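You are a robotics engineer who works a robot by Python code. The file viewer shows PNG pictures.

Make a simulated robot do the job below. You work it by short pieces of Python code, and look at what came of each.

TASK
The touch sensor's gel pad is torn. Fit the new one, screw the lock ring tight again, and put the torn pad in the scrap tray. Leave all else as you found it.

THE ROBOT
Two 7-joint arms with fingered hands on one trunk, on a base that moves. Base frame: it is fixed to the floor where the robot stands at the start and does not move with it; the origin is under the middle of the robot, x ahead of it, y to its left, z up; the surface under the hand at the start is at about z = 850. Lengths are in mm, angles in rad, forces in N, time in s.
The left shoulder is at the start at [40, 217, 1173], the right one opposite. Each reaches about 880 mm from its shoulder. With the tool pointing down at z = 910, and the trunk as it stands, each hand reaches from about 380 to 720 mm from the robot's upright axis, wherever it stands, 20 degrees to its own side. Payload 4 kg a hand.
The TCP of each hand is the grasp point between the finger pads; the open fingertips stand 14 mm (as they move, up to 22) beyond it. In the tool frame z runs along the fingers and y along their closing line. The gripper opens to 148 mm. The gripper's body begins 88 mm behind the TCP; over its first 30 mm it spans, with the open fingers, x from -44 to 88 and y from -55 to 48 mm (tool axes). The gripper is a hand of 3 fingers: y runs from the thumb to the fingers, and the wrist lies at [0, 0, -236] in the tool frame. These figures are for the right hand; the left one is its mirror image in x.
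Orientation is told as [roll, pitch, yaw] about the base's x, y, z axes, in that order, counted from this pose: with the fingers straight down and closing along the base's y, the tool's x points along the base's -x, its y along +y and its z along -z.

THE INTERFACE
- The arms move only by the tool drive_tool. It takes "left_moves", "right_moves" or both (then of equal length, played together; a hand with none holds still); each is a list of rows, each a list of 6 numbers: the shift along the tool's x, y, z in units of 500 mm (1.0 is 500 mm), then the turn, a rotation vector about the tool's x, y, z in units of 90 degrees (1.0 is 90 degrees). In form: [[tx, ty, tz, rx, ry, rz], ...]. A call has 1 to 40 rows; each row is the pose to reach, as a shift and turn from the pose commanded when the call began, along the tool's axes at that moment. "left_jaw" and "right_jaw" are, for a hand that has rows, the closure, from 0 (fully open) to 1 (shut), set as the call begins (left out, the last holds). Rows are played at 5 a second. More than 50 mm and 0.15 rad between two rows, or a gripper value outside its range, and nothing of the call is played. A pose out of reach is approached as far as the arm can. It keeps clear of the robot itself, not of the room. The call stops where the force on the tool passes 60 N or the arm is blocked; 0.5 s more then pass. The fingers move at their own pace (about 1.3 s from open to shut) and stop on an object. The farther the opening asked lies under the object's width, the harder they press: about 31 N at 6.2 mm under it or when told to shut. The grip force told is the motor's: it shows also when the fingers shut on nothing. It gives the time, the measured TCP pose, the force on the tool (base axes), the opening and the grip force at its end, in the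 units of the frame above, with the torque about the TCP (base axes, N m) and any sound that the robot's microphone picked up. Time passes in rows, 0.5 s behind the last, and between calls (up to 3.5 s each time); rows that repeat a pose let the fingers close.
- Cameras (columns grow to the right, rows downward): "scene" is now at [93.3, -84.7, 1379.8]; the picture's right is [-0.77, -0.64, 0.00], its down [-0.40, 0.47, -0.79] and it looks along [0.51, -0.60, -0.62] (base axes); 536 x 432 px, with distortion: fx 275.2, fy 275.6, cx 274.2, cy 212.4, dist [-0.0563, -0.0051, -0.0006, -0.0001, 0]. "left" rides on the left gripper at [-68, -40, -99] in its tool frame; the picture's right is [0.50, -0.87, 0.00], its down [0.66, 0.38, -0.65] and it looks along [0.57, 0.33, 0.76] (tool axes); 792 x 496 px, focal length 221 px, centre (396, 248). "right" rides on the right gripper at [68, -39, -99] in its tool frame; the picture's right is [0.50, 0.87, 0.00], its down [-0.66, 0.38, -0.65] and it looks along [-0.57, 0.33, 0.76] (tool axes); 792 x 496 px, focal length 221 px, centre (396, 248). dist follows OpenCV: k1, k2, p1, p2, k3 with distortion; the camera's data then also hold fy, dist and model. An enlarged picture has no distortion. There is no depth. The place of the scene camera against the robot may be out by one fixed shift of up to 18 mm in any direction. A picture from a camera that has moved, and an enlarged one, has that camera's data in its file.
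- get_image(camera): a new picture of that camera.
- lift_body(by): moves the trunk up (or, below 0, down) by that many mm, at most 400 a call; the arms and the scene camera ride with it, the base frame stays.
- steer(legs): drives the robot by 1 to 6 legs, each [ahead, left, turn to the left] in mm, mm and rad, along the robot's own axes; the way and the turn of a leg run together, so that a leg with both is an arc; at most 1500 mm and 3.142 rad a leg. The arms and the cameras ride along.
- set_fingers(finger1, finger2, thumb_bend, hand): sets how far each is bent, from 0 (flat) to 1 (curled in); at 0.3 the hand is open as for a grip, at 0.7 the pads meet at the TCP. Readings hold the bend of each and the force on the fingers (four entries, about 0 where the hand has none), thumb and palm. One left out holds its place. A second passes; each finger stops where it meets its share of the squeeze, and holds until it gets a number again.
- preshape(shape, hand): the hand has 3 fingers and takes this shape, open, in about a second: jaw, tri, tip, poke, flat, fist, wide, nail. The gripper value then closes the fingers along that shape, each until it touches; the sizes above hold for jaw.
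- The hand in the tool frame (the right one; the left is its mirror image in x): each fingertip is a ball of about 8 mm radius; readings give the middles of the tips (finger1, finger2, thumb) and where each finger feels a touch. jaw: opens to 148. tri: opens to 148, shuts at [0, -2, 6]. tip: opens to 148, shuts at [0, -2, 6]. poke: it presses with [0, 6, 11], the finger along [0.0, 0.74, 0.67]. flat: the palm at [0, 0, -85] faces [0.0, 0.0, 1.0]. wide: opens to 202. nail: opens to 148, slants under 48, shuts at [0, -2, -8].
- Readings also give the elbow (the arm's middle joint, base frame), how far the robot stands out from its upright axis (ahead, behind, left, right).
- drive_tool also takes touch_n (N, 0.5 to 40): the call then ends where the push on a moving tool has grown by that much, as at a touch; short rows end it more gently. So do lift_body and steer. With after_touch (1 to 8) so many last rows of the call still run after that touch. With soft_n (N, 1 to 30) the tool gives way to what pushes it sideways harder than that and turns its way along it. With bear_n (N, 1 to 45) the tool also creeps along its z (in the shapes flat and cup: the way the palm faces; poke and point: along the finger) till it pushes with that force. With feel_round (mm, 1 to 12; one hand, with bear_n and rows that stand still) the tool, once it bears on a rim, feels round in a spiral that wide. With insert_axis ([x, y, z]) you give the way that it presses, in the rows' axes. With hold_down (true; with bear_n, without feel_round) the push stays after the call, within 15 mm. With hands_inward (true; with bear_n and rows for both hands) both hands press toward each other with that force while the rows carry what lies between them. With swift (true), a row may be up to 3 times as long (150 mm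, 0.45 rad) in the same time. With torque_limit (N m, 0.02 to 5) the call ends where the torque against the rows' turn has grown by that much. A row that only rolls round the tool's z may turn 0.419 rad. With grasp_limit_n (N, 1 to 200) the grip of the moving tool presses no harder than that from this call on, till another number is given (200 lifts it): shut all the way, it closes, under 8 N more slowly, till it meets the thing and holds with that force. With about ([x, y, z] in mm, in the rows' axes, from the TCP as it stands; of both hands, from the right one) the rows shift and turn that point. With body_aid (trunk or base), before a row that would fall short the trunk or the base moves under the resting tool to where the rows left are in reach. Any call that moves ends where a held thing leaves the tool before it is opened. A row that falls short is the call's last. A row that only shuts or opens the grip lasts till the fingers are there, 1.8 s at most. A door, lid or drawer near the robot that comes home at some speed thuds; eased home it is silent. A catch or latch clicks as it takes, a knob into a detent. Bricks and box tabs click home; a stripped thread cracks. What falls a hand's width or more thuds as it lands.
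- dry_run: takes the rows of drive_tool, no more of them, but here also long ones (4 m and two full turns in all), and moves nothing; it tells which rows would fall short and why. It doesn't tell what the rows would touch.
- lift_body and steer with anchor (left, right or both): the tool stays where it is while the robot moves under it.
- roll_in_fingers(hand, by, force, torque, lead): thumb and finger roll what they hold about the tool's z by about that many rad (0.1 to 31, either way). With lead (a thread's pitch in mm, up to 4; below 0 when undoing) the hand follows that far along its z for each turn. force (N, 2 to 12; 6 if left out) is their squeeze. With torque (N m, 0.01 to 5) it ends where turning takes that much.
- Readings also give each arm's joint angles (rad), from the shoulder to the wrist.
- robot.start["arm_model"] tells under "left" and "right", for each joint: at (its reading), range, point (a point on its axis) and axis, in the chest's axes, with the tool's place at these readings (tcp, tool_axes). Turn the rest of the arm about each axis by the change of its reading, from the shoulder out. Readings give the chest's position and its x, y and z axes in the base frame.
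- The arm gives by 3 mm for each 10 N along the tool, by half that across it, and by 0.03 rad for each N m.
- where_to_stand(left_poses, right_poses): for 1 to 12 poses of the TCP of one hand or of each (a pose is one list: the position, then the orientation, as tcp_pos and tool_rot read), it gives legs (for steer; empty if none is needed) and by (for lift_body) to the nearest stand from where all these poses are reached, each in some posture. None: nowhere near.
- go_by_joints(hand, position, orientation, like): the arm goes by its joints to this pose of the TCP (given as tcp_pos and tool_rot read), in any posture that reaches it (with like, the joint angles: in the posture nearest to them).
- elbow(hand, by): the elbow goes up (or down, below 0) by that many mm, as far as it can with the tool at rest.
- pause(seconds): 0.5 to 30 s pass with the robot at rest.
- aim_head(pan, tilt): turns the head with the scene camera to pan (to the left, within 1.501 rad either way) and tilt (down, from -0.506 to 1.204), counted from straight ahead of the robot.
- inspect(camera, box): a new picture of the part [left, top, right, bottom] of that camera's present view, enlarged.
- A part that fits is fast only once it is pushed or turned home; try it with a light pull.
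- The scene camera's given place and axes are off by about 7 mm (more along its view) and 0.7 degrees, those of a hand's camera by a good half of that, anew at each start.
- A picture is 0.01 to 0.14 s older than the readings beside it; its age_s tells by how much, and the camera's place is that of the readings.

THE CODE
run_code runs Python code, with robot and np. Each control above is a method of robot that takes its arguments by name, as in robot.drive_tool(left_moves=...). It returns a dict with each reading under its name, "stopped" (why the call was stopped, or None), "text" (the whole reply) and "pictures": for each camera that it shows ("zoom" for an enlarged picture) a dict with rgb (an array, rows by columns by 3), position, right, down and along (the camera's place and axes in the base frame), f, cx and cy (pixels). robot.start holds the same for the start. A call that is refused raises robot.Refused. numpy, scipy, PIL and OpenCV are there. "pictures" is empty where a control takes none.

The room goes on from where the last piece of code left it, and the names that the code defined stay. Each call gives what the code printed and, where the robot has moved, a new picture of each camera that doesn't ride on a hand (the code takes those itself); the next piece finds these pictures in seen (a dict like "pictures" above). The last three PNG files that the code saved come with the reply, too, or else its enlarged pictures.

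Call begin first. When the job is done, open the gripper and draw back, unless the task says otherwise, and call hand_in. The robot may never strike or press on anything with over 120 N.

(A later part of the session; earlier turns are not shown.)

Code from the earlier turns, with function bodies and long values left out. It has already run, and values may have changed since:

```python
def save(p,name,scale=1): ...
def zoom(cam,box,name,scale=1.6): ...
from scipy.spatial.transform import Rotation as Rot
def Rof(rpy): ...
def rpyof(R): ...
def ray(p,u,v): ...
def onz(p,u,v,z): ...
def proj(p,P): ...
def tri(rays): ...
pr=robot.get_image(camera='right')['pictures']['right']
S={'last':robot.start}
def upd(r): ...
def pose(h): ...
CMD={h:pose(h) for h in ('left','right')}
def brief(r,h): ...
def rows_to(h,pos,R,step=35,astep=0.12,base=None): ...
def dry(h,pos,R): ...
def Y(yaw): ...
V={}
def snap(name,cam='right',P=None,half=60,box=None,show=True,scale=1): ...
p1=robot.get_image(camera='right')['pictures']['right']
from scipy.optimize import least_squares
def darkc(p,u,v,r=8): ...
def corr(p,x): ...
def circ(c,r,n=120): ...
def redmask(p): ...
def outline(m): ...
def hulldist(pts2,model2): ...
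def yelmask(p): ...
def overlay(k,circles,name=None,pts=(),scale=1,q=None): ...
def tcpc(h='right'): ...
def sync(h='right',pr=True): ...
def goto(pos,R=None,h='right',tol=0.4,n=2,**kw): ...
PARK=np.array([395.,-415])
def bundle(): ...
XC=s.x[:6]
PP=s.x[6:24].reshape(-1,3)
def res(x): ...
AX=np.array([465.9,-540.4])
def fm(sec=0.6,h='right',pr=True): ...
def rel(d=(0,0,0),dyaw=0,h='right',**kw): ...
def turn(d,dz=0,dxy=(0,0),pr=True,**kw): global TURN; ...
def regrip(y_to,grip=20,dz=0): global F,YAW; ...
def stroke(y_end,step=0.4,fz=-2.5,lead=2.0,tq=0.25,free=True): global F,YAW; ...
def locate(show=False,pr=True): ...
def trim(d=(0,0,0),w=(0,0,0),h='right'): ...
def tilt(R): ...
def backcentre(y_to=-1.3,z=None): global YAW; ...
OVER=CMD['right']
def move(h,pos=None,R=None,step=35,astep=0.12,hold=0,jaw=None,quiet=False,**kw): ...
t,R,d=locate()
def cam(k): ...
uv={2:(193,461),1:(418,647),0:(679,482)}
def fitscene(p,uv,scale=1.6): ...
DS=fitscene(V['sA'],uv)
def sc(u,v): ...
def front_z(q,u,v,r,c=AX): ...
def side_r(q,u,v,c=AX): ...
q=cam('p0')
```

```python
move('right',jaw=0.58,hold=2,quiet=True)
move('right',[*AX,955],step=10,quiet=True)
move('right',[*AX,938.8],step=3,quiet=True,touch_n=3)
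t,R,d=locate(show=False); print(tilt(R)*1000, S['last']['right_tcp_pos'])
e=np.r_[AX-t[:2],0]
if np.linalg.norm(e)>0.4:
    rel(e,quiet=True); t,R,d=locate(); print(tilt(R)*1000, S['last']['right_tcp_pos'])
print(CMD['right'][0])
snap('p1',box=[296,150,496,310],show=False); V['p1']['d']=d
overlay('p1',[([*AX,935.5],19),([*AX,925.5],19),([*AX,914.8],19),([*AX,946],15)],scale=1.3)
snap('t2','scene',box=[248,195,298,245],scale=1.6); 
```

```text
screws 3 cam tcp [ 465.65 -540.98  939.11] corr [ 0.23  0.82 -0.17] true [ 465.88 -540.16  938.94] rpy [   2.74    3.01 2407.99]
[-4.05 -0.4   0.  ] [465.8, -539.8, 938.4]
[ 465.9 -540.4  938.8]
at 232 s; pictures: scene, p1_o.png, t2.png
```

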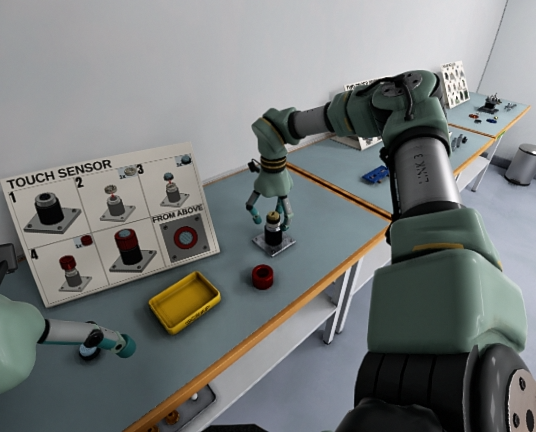

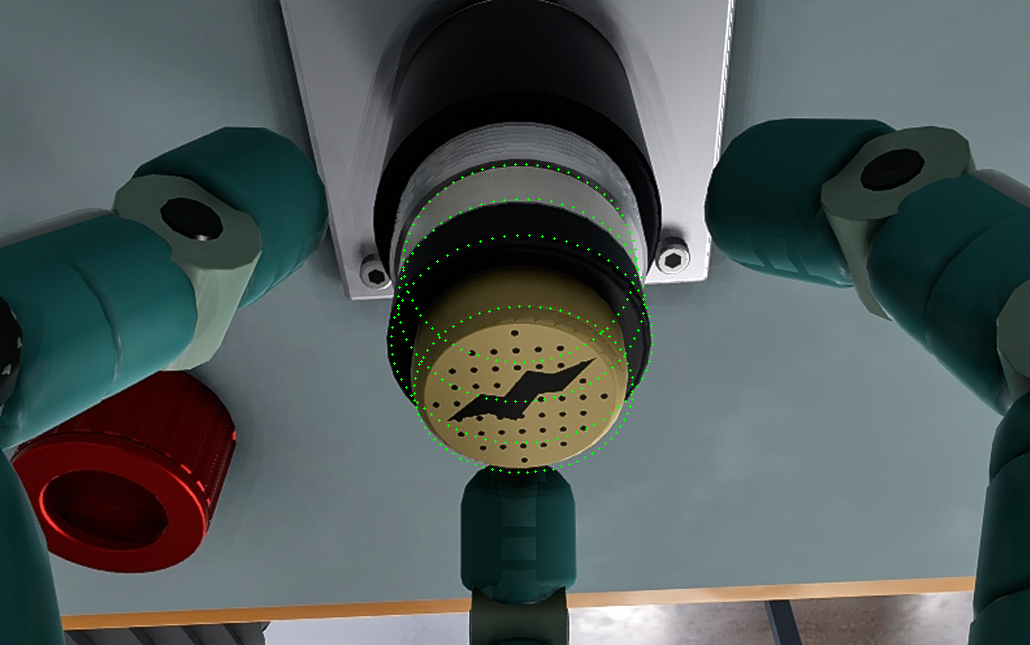

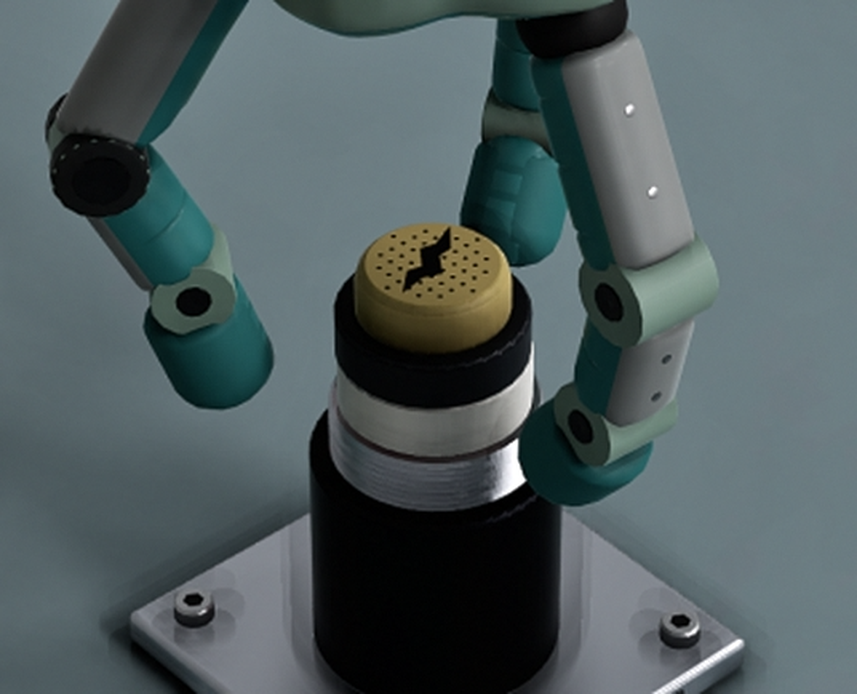

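```python
rel([0,0,-0.6],quiet=True)
move('right',jaw=0.70,hold=3,quiet=True)
r=move('right',jaw=1.0,hold=9,grasp_limit_n=5); F,r=fm(); print(r.get('right_touch'))
t,R,d=locate()
snap('p2',box=[296,150,496,310],scale=1.3); V['p2']['d']=d
snap('t2','scene',box=[248,195,298,245],scale=1.6); 
```

```text
t 236.5 stopped: None | tcp_pos=[467.3, -540.9, 937.6] tool_rot=[0.003, 0.004, 2.407] force=[0.2, -0.2, -0.4] torque=[0.01, 0.02, 0.0] opening=33.0 finger_force=4.8 finger forces=[4.3, 4.5, 0.0, 0.0, 4.1, 0.0] joint angles=[-0.873, 2.068, 0.463, 1.419, -1.56, 1.389, -1.145]
   extra {'left_mean force': [-0.18, -0.22, -0.1], 'right_mean force': [-0.3, -0.02, 0.19], 'right_touch': [[16.7, 9.9, 5.8], [-15.9, 9.5, 7.8], [-0.5, -18.3, 6.5]], "right joints allow a turn about the tool's z of": [4.189, -1.745]}
F [-0.17  0.14 -0.15] T [0.01, -0.04, -0.02] tcp [467.3, -540.9, 937.6] [0.003, 0.004, 2.407] open 33.0 grip 5.4 [4.4, 4.6, 0.1, 0.1, 4.1] [[20.7, 11.9, 5.7], [-21.8, 12.2, 5.4], [-0.4, -23.9, 6.1]]
[[16.3, 10.2, 5.9], [-16.5, 10.1, 7.7], [0.1, -17.6, 5.3]]
screws 2 cam tcp [ 467.69 -540.4   937.21] corr [-1.07 -0.01  0.  ] true [ 466.62 -540.41  937.21] rpy [   1.92    2.56 2406.81]
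at 237 s; pictures: scene, p2.png, t2.png
```

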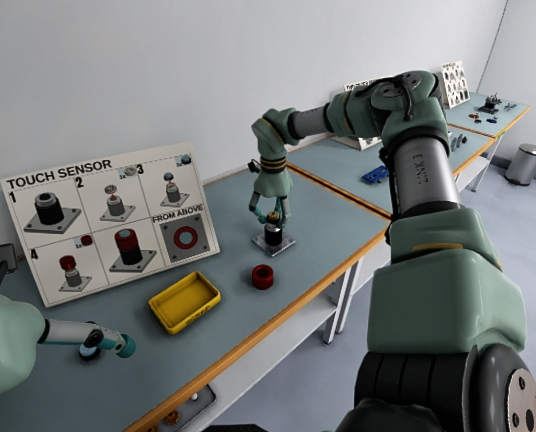

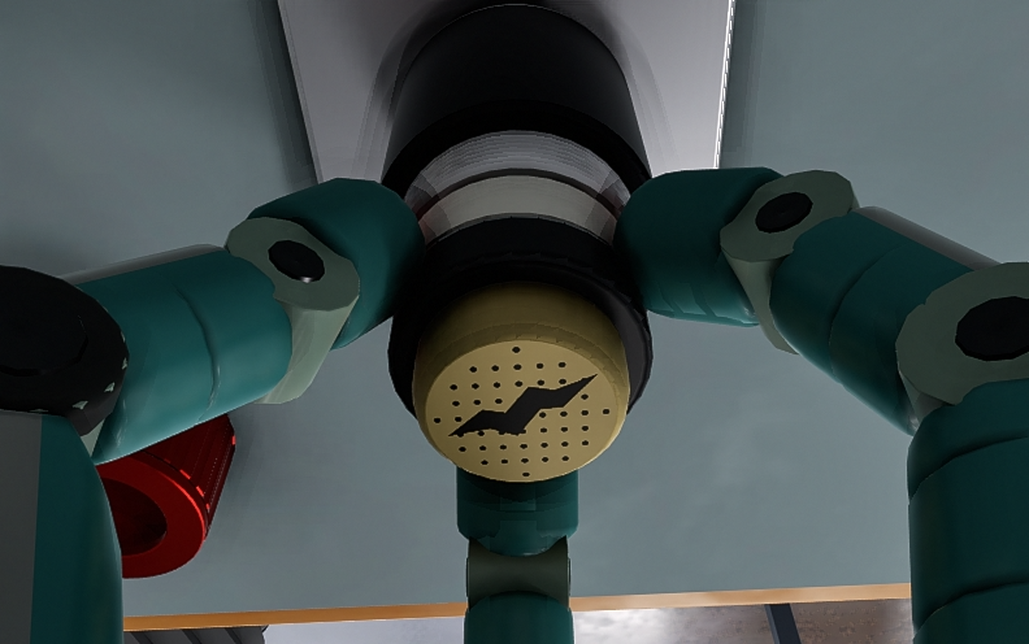

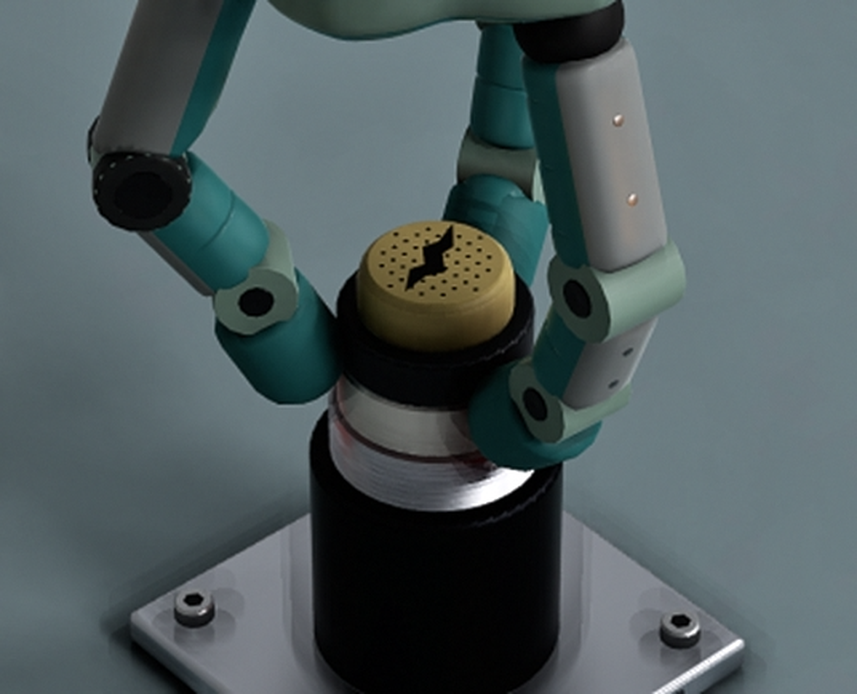

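```python
PADPOSE=CMD['right']
r=rel([0,0,5],step=0.7,hold=2,quiet=True,touch_n=4); print(r['right_tcp_pos'],r.get('right_mean force'),r['stopped'])
snap('p3',box=[296,150,496,310],scale=1.3)
snap('t2','scene',box=[248,195,298,245],scale=1.6); 
```

```text
[466.1, -539.4, 940.7] [-0.19, -0.35, -0.33] None
at 239 s; pictures: scene, p3.png, t2.png
```

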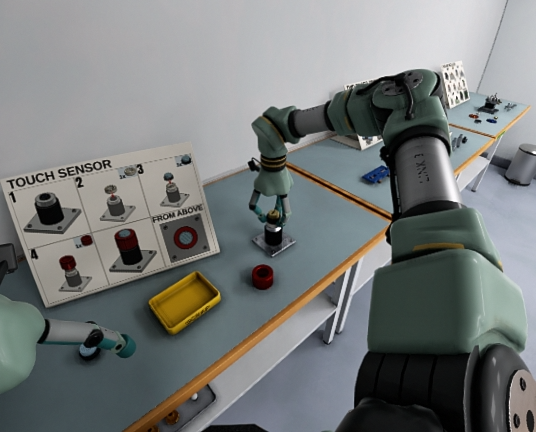

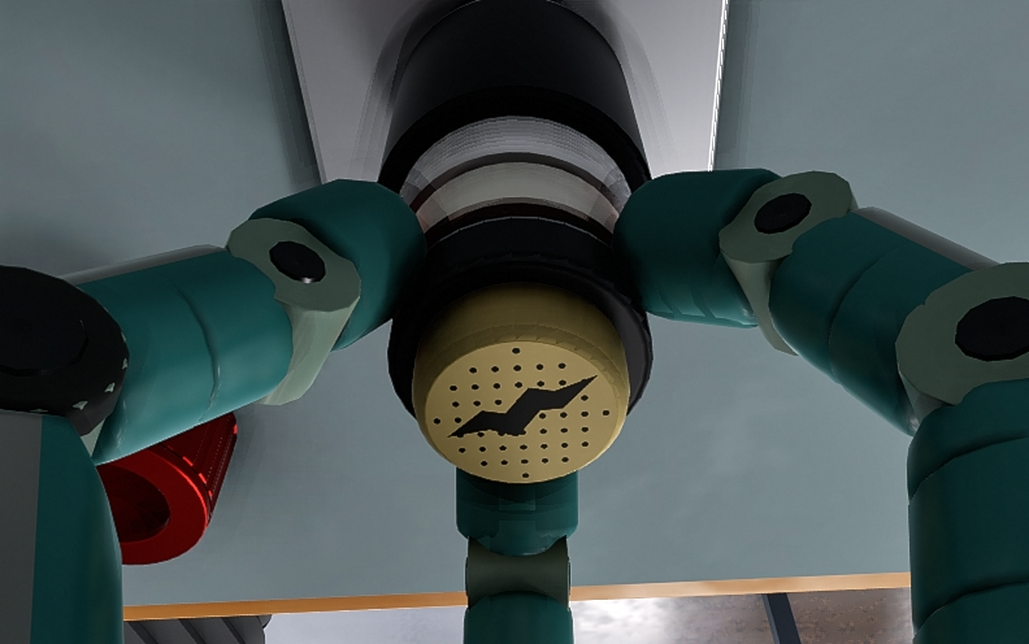

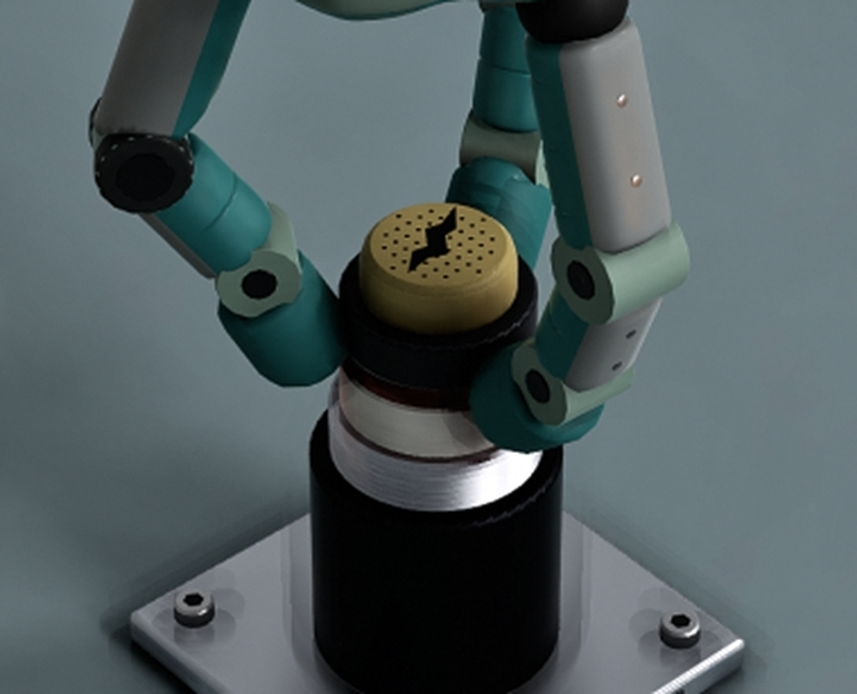

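```python
r=rel([0,0,10],step=1,hold=2,quiet=True,touch_n=4); print(r['right_tcp_pos'],r.get('right_mean force'),r['stopped'])
snap('t1','scene',box=[248,195,298,245],scale=1.6); 
r=rel([0,0,45],step=8,hold=2,quiet=True); print(r['right_tcp_pos'],r.get('right_mean force'),r['stopped'])
snap('p3',box=[296,110,496,310],scale=1.3)
snap('t2','scene',box=[248,185,298,245],scale=1.6); 
```

```text
[467.5, -540.7, 953.0] [0.15, -0.05, -0.15] None
[467.4, -541.3, 997.9] [-0.3, 0.22, -0.2] None
at 244 s; pictures: scene, t1.png, p3.png, t2.png
```

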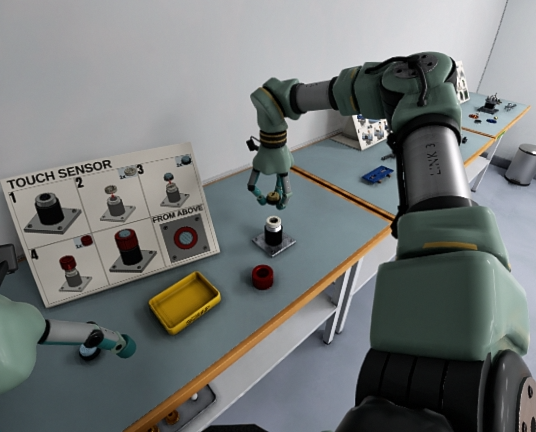

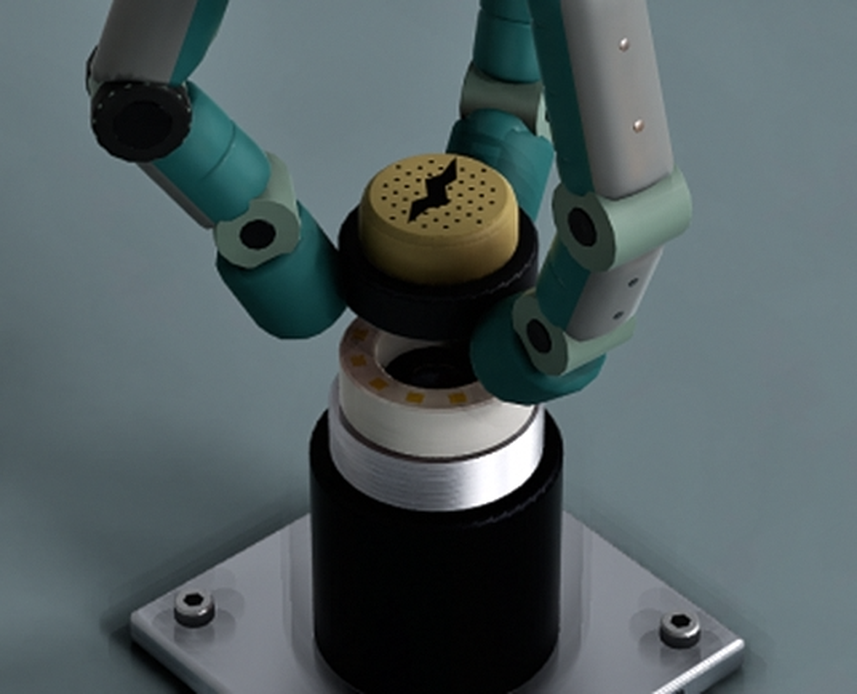

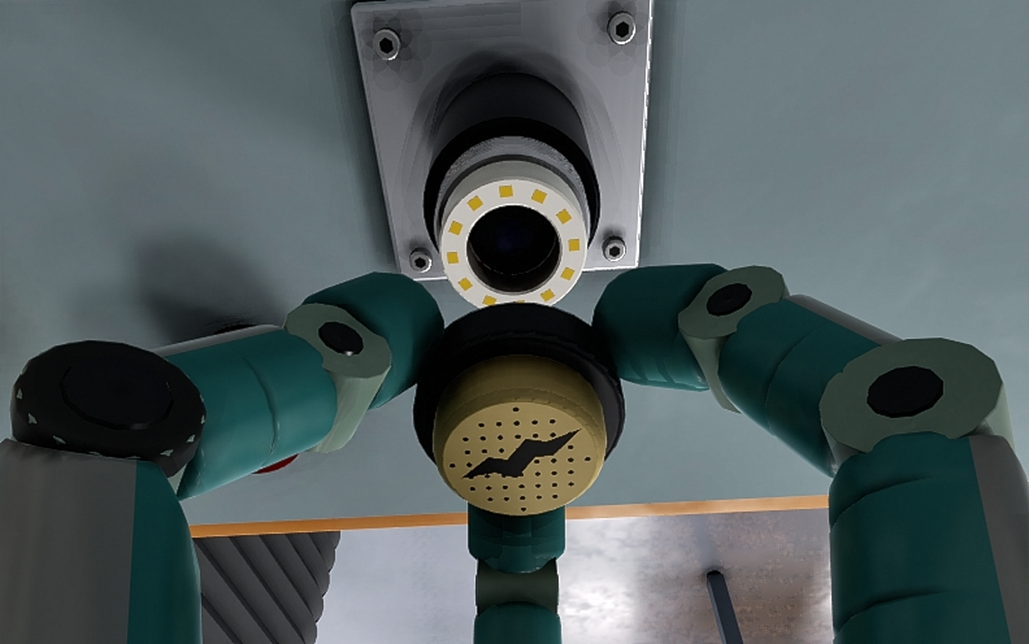

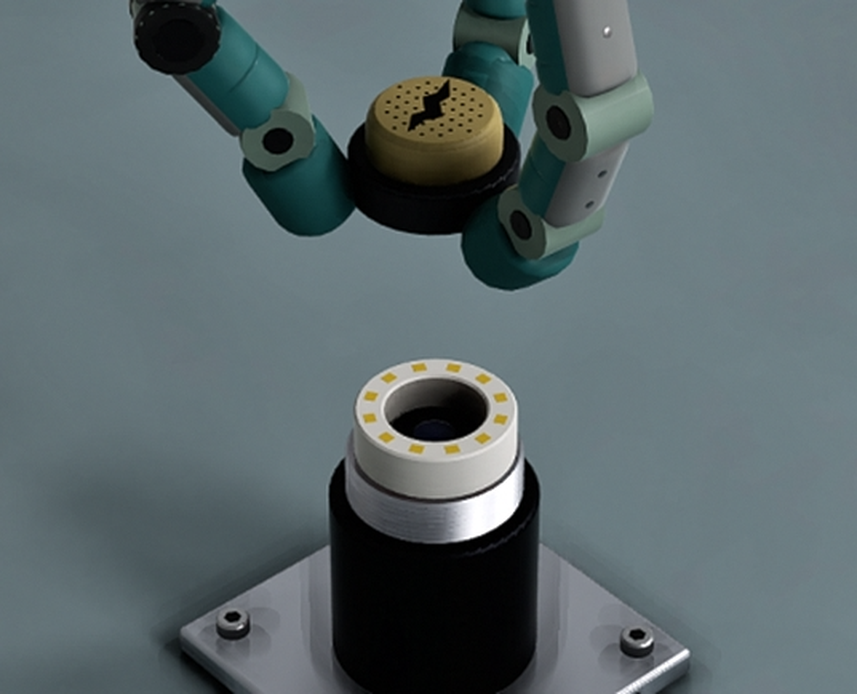

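```python
move('right',[440,-500,1000],Y(0.0),quiet=True)
move('right',[420,-350,1000],Y(0.0),quiet=True)
move('right',[450,-235,985],Y(0.0))
snap('y0',scale=1.3)
r=upd(robot.aim_head(pan=-0.4,tilt=0.8))
```

```text
t 251.6 stopped: None | tcp_pos=[447.9, -235.0, 982.9] tool_rot=[0.001, 0.003, 0.011] force=[1.1, -0.2, -0.9] torque=[0.0, -0.01, 0.01] opening=32.7 finger_force=5.1 finger forces=[4.2, 4.6, 0.0, 0.1, 3.6, 0.0] joint angles=[-0.92, 2.442, 0.805, 1.988, -1.587, 1.321, 2.206]
   extra {'right_touch': [[15.9, 10.4, 5.8], [-15.9, 9.5, 5.6], [0.5, -18.4, 5.7]], "right joints allow a turn about the tool's z of": [0.698, -5.061]}
at 253 s; pictures: scene, y0.png
```

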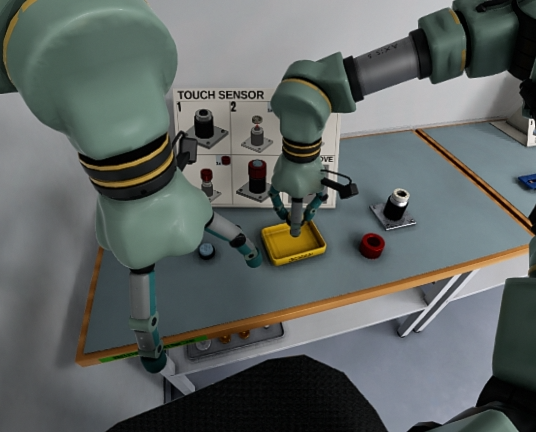

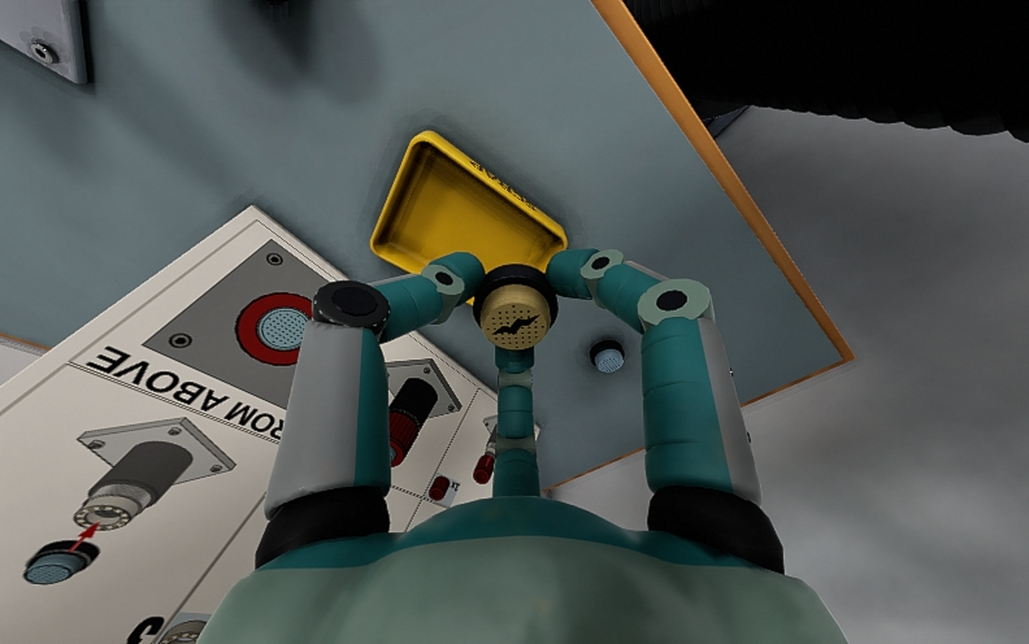

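```python
q=cam('y0'); s13=lambda u,v:((u+.5)/1.3-.5,(v+.5)/1.3-.5)
qa=corr(pr,XC); qb=corr(p1,XC)
# tray rim corners: near-right, near-left, far-right
for a,b,c in [((424,131),(408,187),(470,195)),((569,241),(460,223),(524,238)),((369,246),(379,230),(429,238))]:
    print(tri([ray(q,*s13(*a)),ray(qa,*b),ray(qb,*c)]))
print('pad top',tri([ray(q,*s13(610,362)),ray(qa,476,274)]), onz(q,*s13(610,362),872))
print('card',onz(q,*s13(252,205),850))
snap('y1',box=[440,250,500,295])
snap('t2','scene',box=[180,205,340,285],scale=1.6); 
```

```text
(array([ 431.  , -313.71,  856.14]), [np.float64(1.7789628314163906), np.float64(2.0911994297372503), np.float64(0.9000690161564417)])
(array([ 440.76, -190.28,  871.31]), [np.float64(1.6059812891295124), np.float64(3.351607098968528), np.float64(1.9602926869920418)])
(array([ 525.01, -323.96,  870.66]), [np.float64(0.5716556191324234), np.float64(4.238085807125553), np.float64(3.723956974189125)])
pad top (array([ 483.17, -134.47,  941.48]), [np.float64(0.7618101350226522), np.float64(0.7618101350226525)]) [533.12 -65.6  872.  ]
card [ 548.6  -415.42  850.  ]
at 253 s; pictures: y1.png, t2.png
```

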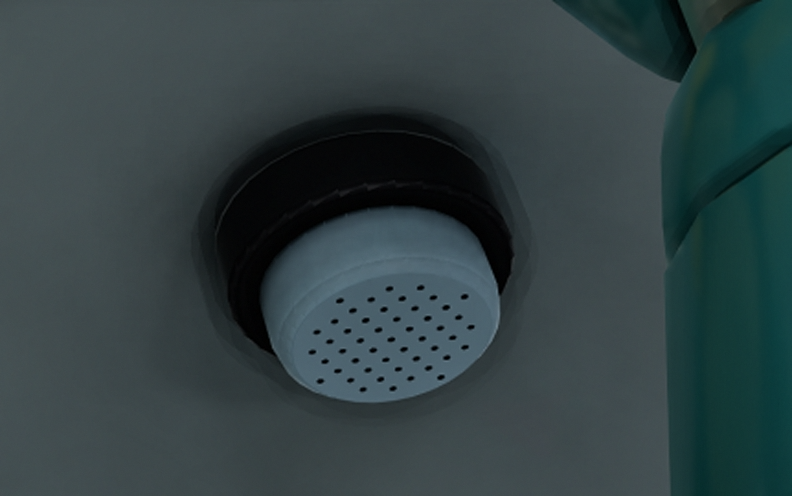

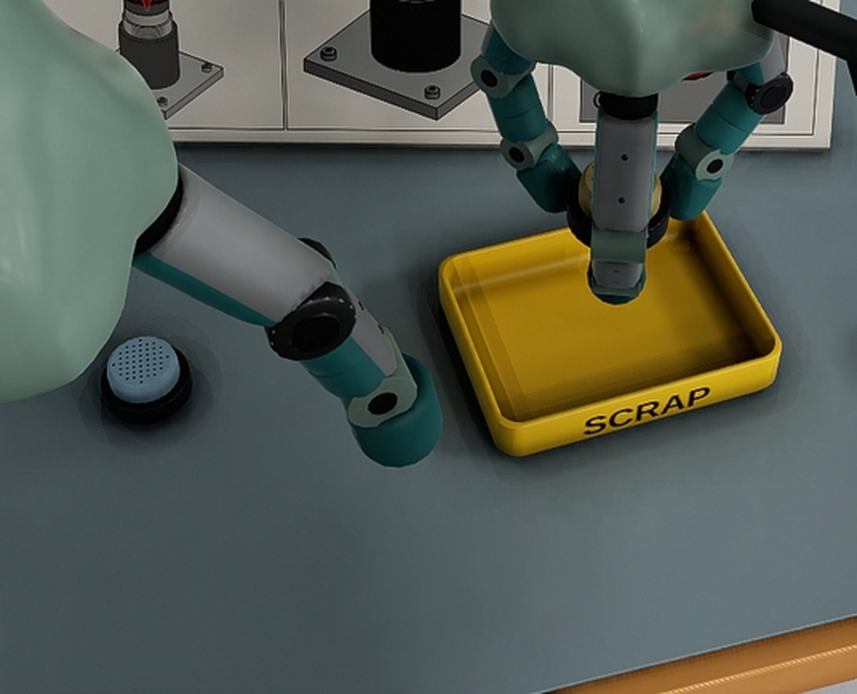

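```python
for z in (868,875,880):
    print(z,[onz(q,*s13(*a),z)[:2] for a in [(424,128),(571,241),(367,247)]],[onz(qb,*a,z)[:2] for a in [(470,194),(525,238),(428,238),(480,272)]])
dry('right',[478,-252,866],Y(-0.15))
```

```text
868 [array([ 428.55, -312.48]), array([ 442.6 , -187.59]), array([ 528.04, -326.13])] [array([ 426.79, -320.67]), array([ 442.73, -183.36]), array([ 523.59, -326.82]), array([ 543.09, -190.06])]
875 [array([ 426.96, -311.34]), array([ 440.56, -190.52]), array([ 523.21, -324.55])] [array([ 424.95, -324.72]), array([ 440.5 , -190.69]), array([ 519.44, -330.73]), array([ 538.47, -197.23])]
880 [array([ 425.83, -310.53]), array([ 439.1 , -192.62]), array([ 519.76, -323.42])] [array([ 423.64, -327.61]), array([ 438.92, -195.93]), array([ 516.47, -333.52]), array([ 535.17, -202.36])]
every row is in reach
right fingertips at the last pose, as now bent (base frame): [[457.0, -237.0, 860.0], [499.0, -243.0, 859.0], [474.0, -276.0, 859.0]]
at 253 s; pictures: scene
```

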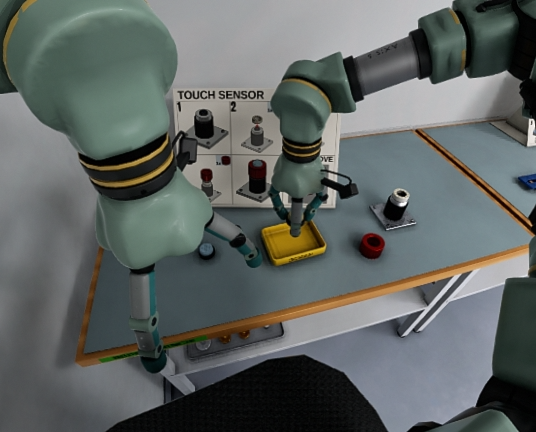

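```python
move('right',[481,-254,930],Y(-0.12),quiet=True)
move('right',[481,-254,885],step=10,quiet=True,touch_n=3)
snap('y0',box=[226,120,566,333],scale=1.3)
r=move('right',[481,-254,862],step=1.2,touch_n=2.5)
snap('t2','scene',box=[240,205,340,285],scale=1.6); 
```

```text
t 260.3 stopped: stopped in row 16 (right hand): the force on the tool changed by as much as was asked; the commanded pose now lies on the row's line, as far along as the tool got | tcp_pos=[480.1, -253.8, 869.1] tool_rot=[0.0, -0.003, -0.112] force=[0.4, -0.7, 0.1] torque=[-0.03, 0.01, 0.02] opening=33.0 finger_force=5.2 finger forces=[4.6, 4.3, 0.0, 0.0, 3.9, 0.0] joint angles=[-1.154, 2.498, 0.691, 1.845, -1.655, 1.058, 2.382]
   extra {'right_touch': [[15.7, 9.4, 6.1], [-17.1, 9.0, 5.0], [0.2, -17.6, 6.1]], "right joints allow a turn about the tool's z of": [0.524, -5.236], 'stopped in row 16 (right hand)': "the force on the tool changed by as much as was asked; the commanded pose now lies on the row's line, as far along as the tool got"}
at 260 s; pictures: scene, y0.png, t2.png
```

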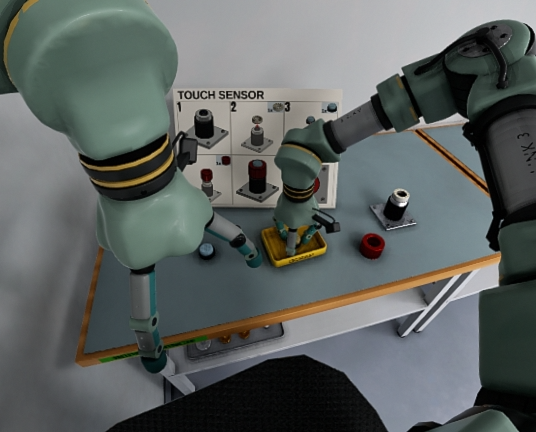

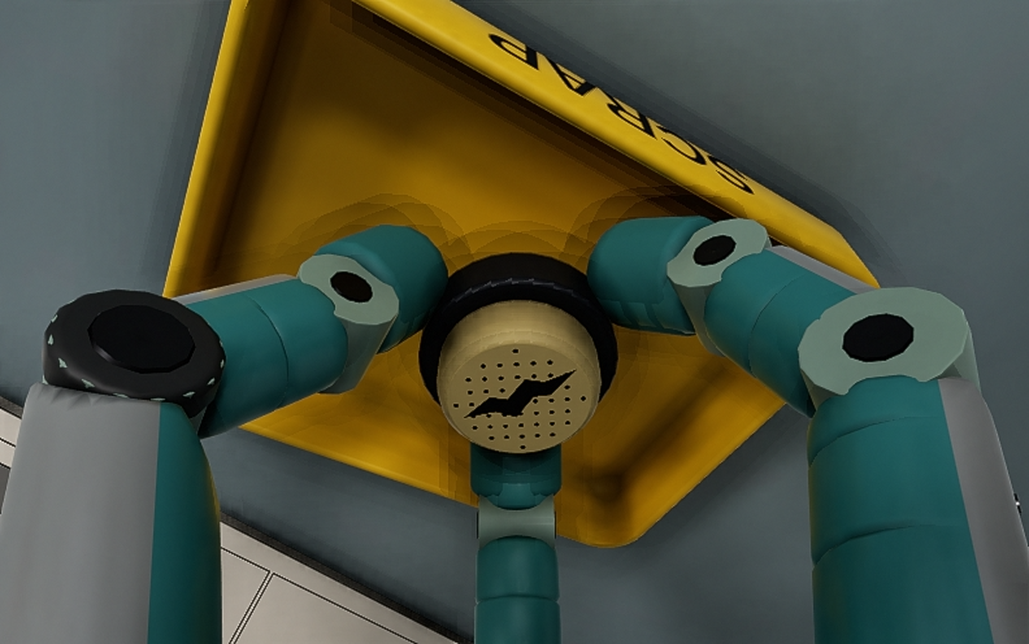

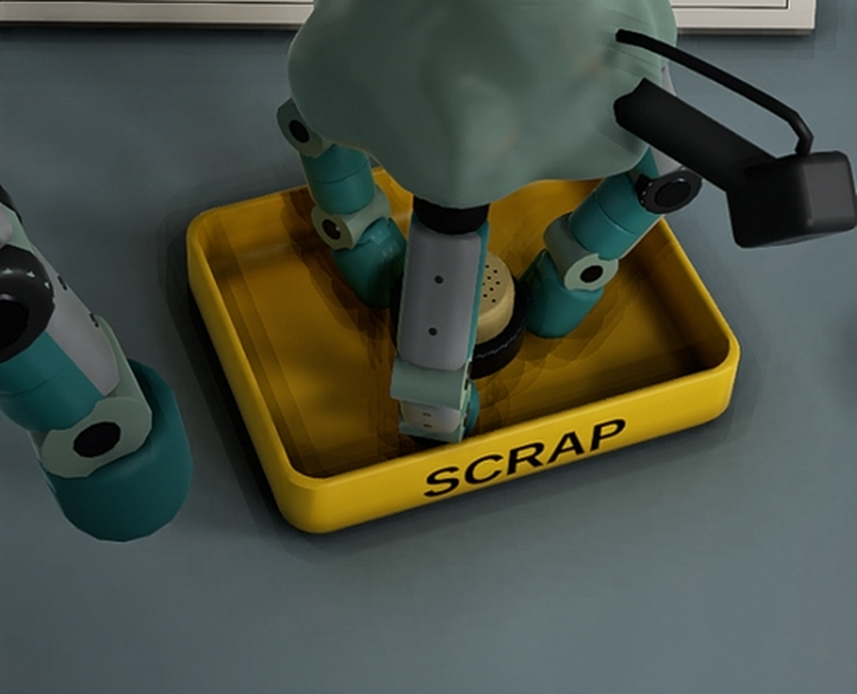

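```python
rel([4,0,0.5],step=2,quiet=True)
r=move('right',jaw=0.70,hold=4)
r=rel([0,0,25],step=5,quiet=True)
r=rel([0,0,70],step=25,quiet=True)
snap('y2',scale=1.3)
snap('t2','scene',box=[180,205,340,285],scale=1.6); 
```

```text
t 263.2 stopped: None | tcp_pos=[484.3, -252.6, 870.4] tool_rot=[0.0, -0.003, -0.112] force=[0.2, 0.5, 0.8] torque=[-0.01, 0.0, -0.02] opening=43.1 finger_force=0.1 finger forces=[0.0, 0.4, 0.1, 0.0, 0.0, 0.1] joint angles=[-1.157, 2.503, 0.695, 1.829, -1.644, 1.061, 2.367]
   extra {'left_mean force': [0.04, -0.07, 0.23], 'right_mean force': [-0.03, 0.05, -0.08], "right joints allow a turn about the tool's z of": [0.524, -5.236]}
at 266 s; pictures: scene, y2.png, t2.png
```

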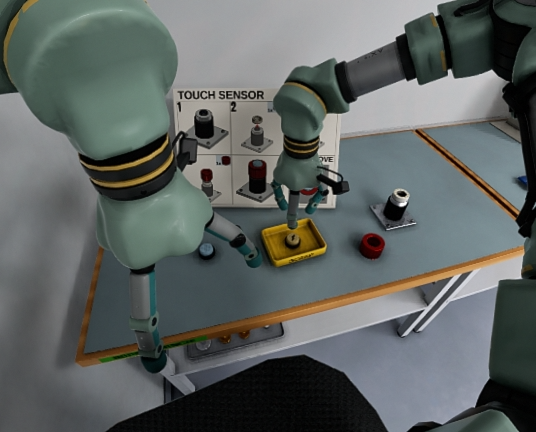

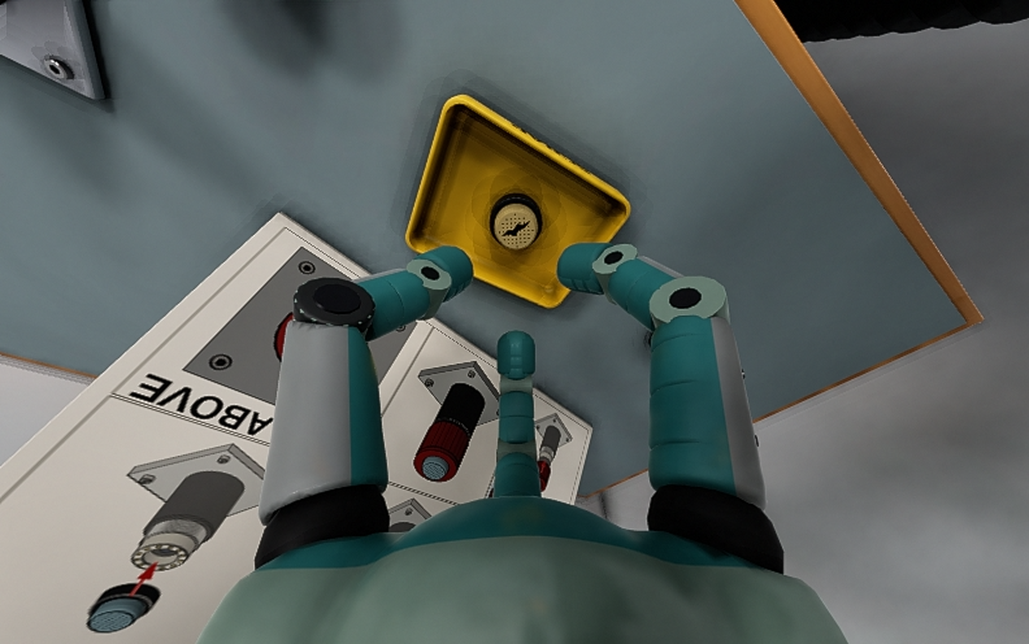

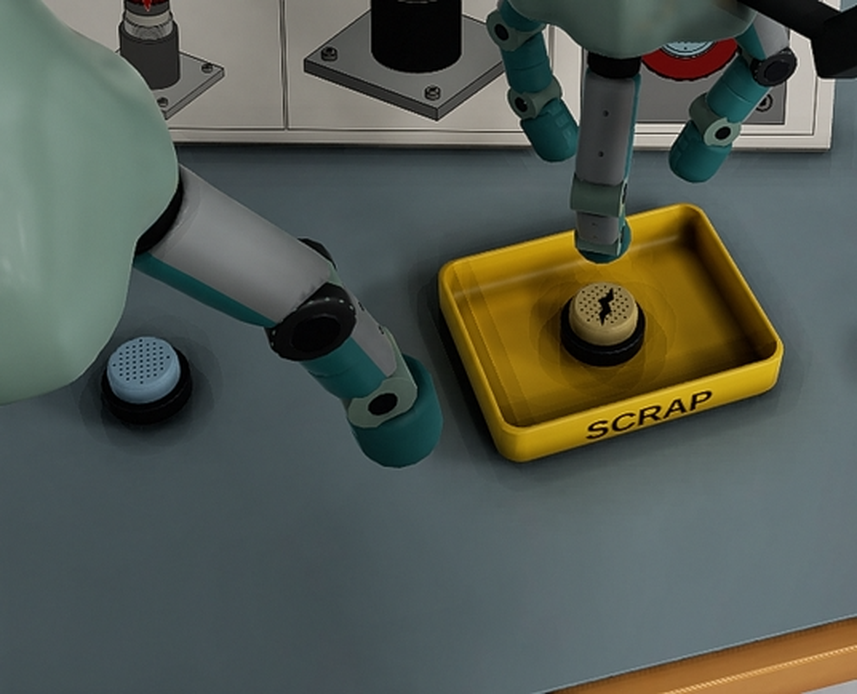

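```python
NP=np.array([533.,-66])
for y in (0,0.8):
    dry('right',[*NP,940],Y(y)); dry('right',[*NP,865],Y(y))
print(robot.where_to_stand(right_poses=[[*NP,865,0,0,0],[*NP,960,0,0,0],[*AX,930,0,0,0]])['text'])
print(S['last']['right_elbow'],S['last']['right_joint angles'],S['last']['left_elbow'])
dry('left',[330,200,1100],Y(0))
```

```text
right hand would fall short: row 2, 3, 4 (row 2: joint 1, 2 at its end (1 is at the shoulder); short by 29.0 mm and 0.017 rad; another posture of the arm reaches the last pose; with body_aid the robot looks for a place from which the rows are in reach)
right fingertips at the last pose, as now bent (base frame): [[505.0, -51.0, 933.0], [557.0, -50.0, 933.0], [531.0, -95.0, 933.0]]
right hand would fall short: row 2, 3, 4, 5 (row 2: joint 1, 2 at its end (1 is at the shoulder); short by 20.0 mm and 0.017 rad; another posture of the arm reaches the last pose; with body_aid the robot looks for a place from which the rows are in reach)
right fingertips at the last pose, as now bent (base frame): [[505.0, -51.0, 858.0], [557.0, -50.0, 858.0], [531.0, -96.0, 858.0]]
right hand would fall short: row 3, 4, 5, 6, 7 (row 3: joint 1, 2 at its end (1 is at the shoulder); short by 15.0 mm and 0.07 rad; another posture of the arm reaches the last pose; with body_aid the robot looks for a place from which the rows are in reach)
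right fingertips at the last pose, as now bent (base frame): [[502.0, -74.0, 933.0], [538.0, -36.0, 933.0], [552.0, -86.0, 933.0]]
right hand would fall short: row 3, 4, 5, 6, 7 (row 3: joint 1, 2 at its end (1 is at the shoulder); short by 28.0 mm and 0.105 rad; another posture of the arm reaches the last pose; with body_aid the robot looks for a place from which the rows are in reach)
right fingertips at the last pose, as now bent (base frame): [[502.0, -74.0, 858.0], [538.0, -37.0, 858.0], [552.0, -86.0, 858.0]]
legs: [[75.0, 0.0, 0.0]]
by: 0.0
[297.5, -422.9, 1332.8] [-0.942, 2.491, 0.703, 1.847, -1.508, 1.229, 2.213] [279.0, 238.0, 1449.2]
every row is in reach
left fingertips at the last pose, as now bent (base frame): [[401.0, 242.0, 1095.0], [259.0, 242.0, 1096.0], [330.0, 119.0, 1096.0]]
at 266 s; pictures: scene
```

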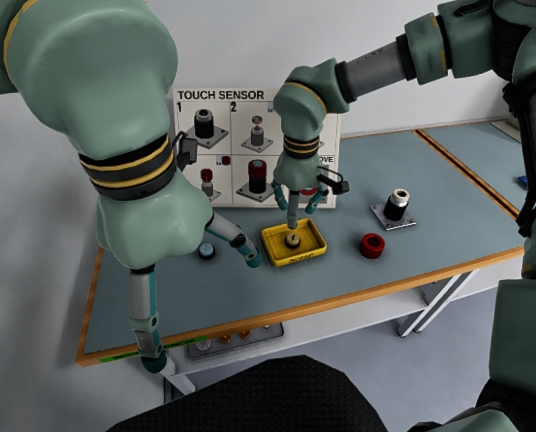

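```python
r=upd(robot.aim_head(pan=1.2,tilt=0.45)); snap('h1','scene',scale=1.5)
r=upd(robot.aim_head(pan=0.5,tilt=0.9)); snap('h2','scene',scale=1.5)
r=upd(robot.aim_head(pan=-0.55,tilt=0.8))
```

```text
at 271 s; pictures: scene, h1.png, h2.png
```

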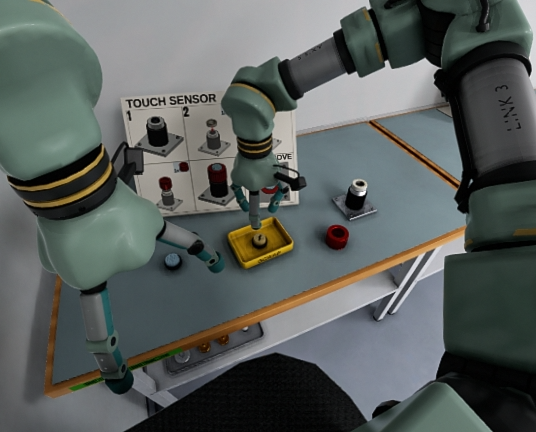

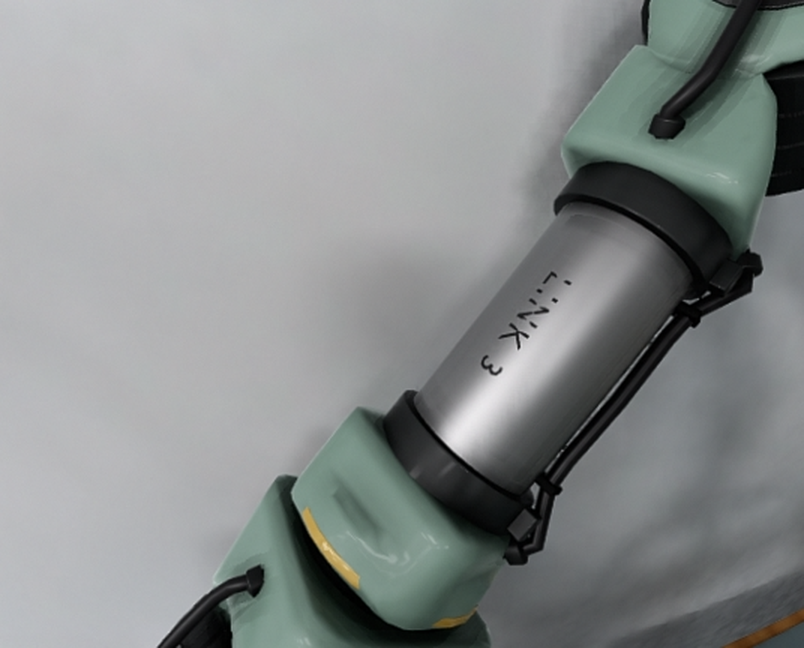

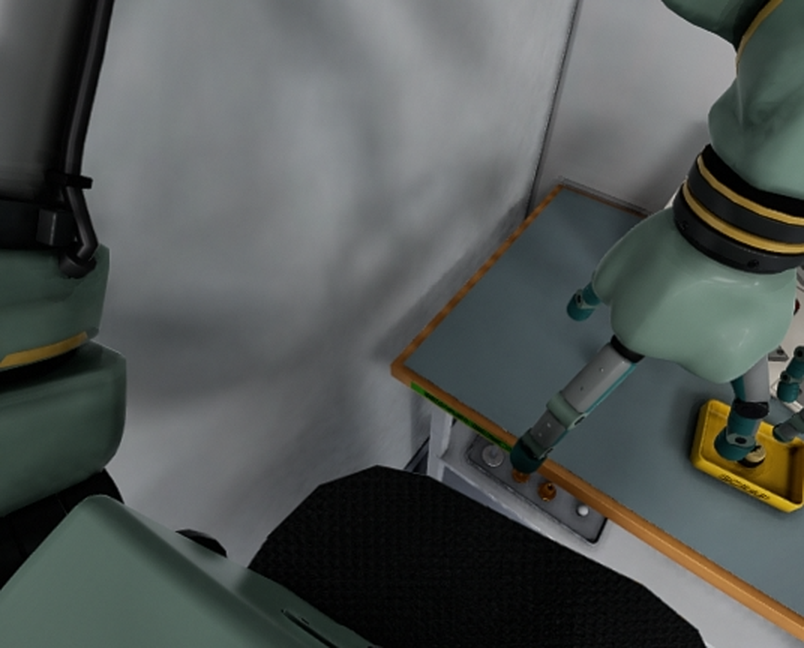

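```python
p=V['h2']; f=lambda u,v:(u/1.5,v/1.5)
print('bench corners',onz(p,*f(392,370),850),onz(p,*f(560,183),850))
print('wall corner rays',[ray(p,*f(*a))[1] for a in [(528,218),(579,0)]],p['position'])
print('floor line',[onz(p,*f(*a),0) for a in [(405,468),(428,440)]])
p=V['h1']; print('floor line h1',[onz(p,*f(*a),0) for a in [(640,630),(700,598),(800,562)]])
pl=snap('l0','left')
print([onz(pl,*a,0) for a in [(335,125),(372,195)]])
print([onz(pl,*a,850) for a in [(97,0),(225,155),(590,0)]])
snap('h3','left',box=[250,60,520,230])
```

```text
bench corners [360.8  213.71 850.  ] [930.45 130.2  850.  ]
wall corner rays [array([ 0.79,  0.13, -0.59]), array([ 0.96,  0.17, -0.21])] [ 106.2   42.3 1356. ]
floor line [array([486.05, 276.91,   0.  ]), array([607.08, 254.42,   0.  ])]
floor line h1 [array([968.78, 470.31,  -0.  ]), array([1233.72,  459.18,    0.  ]), array([1695.56,  376.18,    0.  ])]
[array([310.18, 321.6 ,   0.  ]), array([-87.66, 374.97,   0.  ])]
[array([577.14, 192.  , 850.  ]), array([411.9 , 224.01, 850.  ]), array([ 316.22, -259.91,  850.  ])]
at 271 s; pictures: l0.png, h3.png
```

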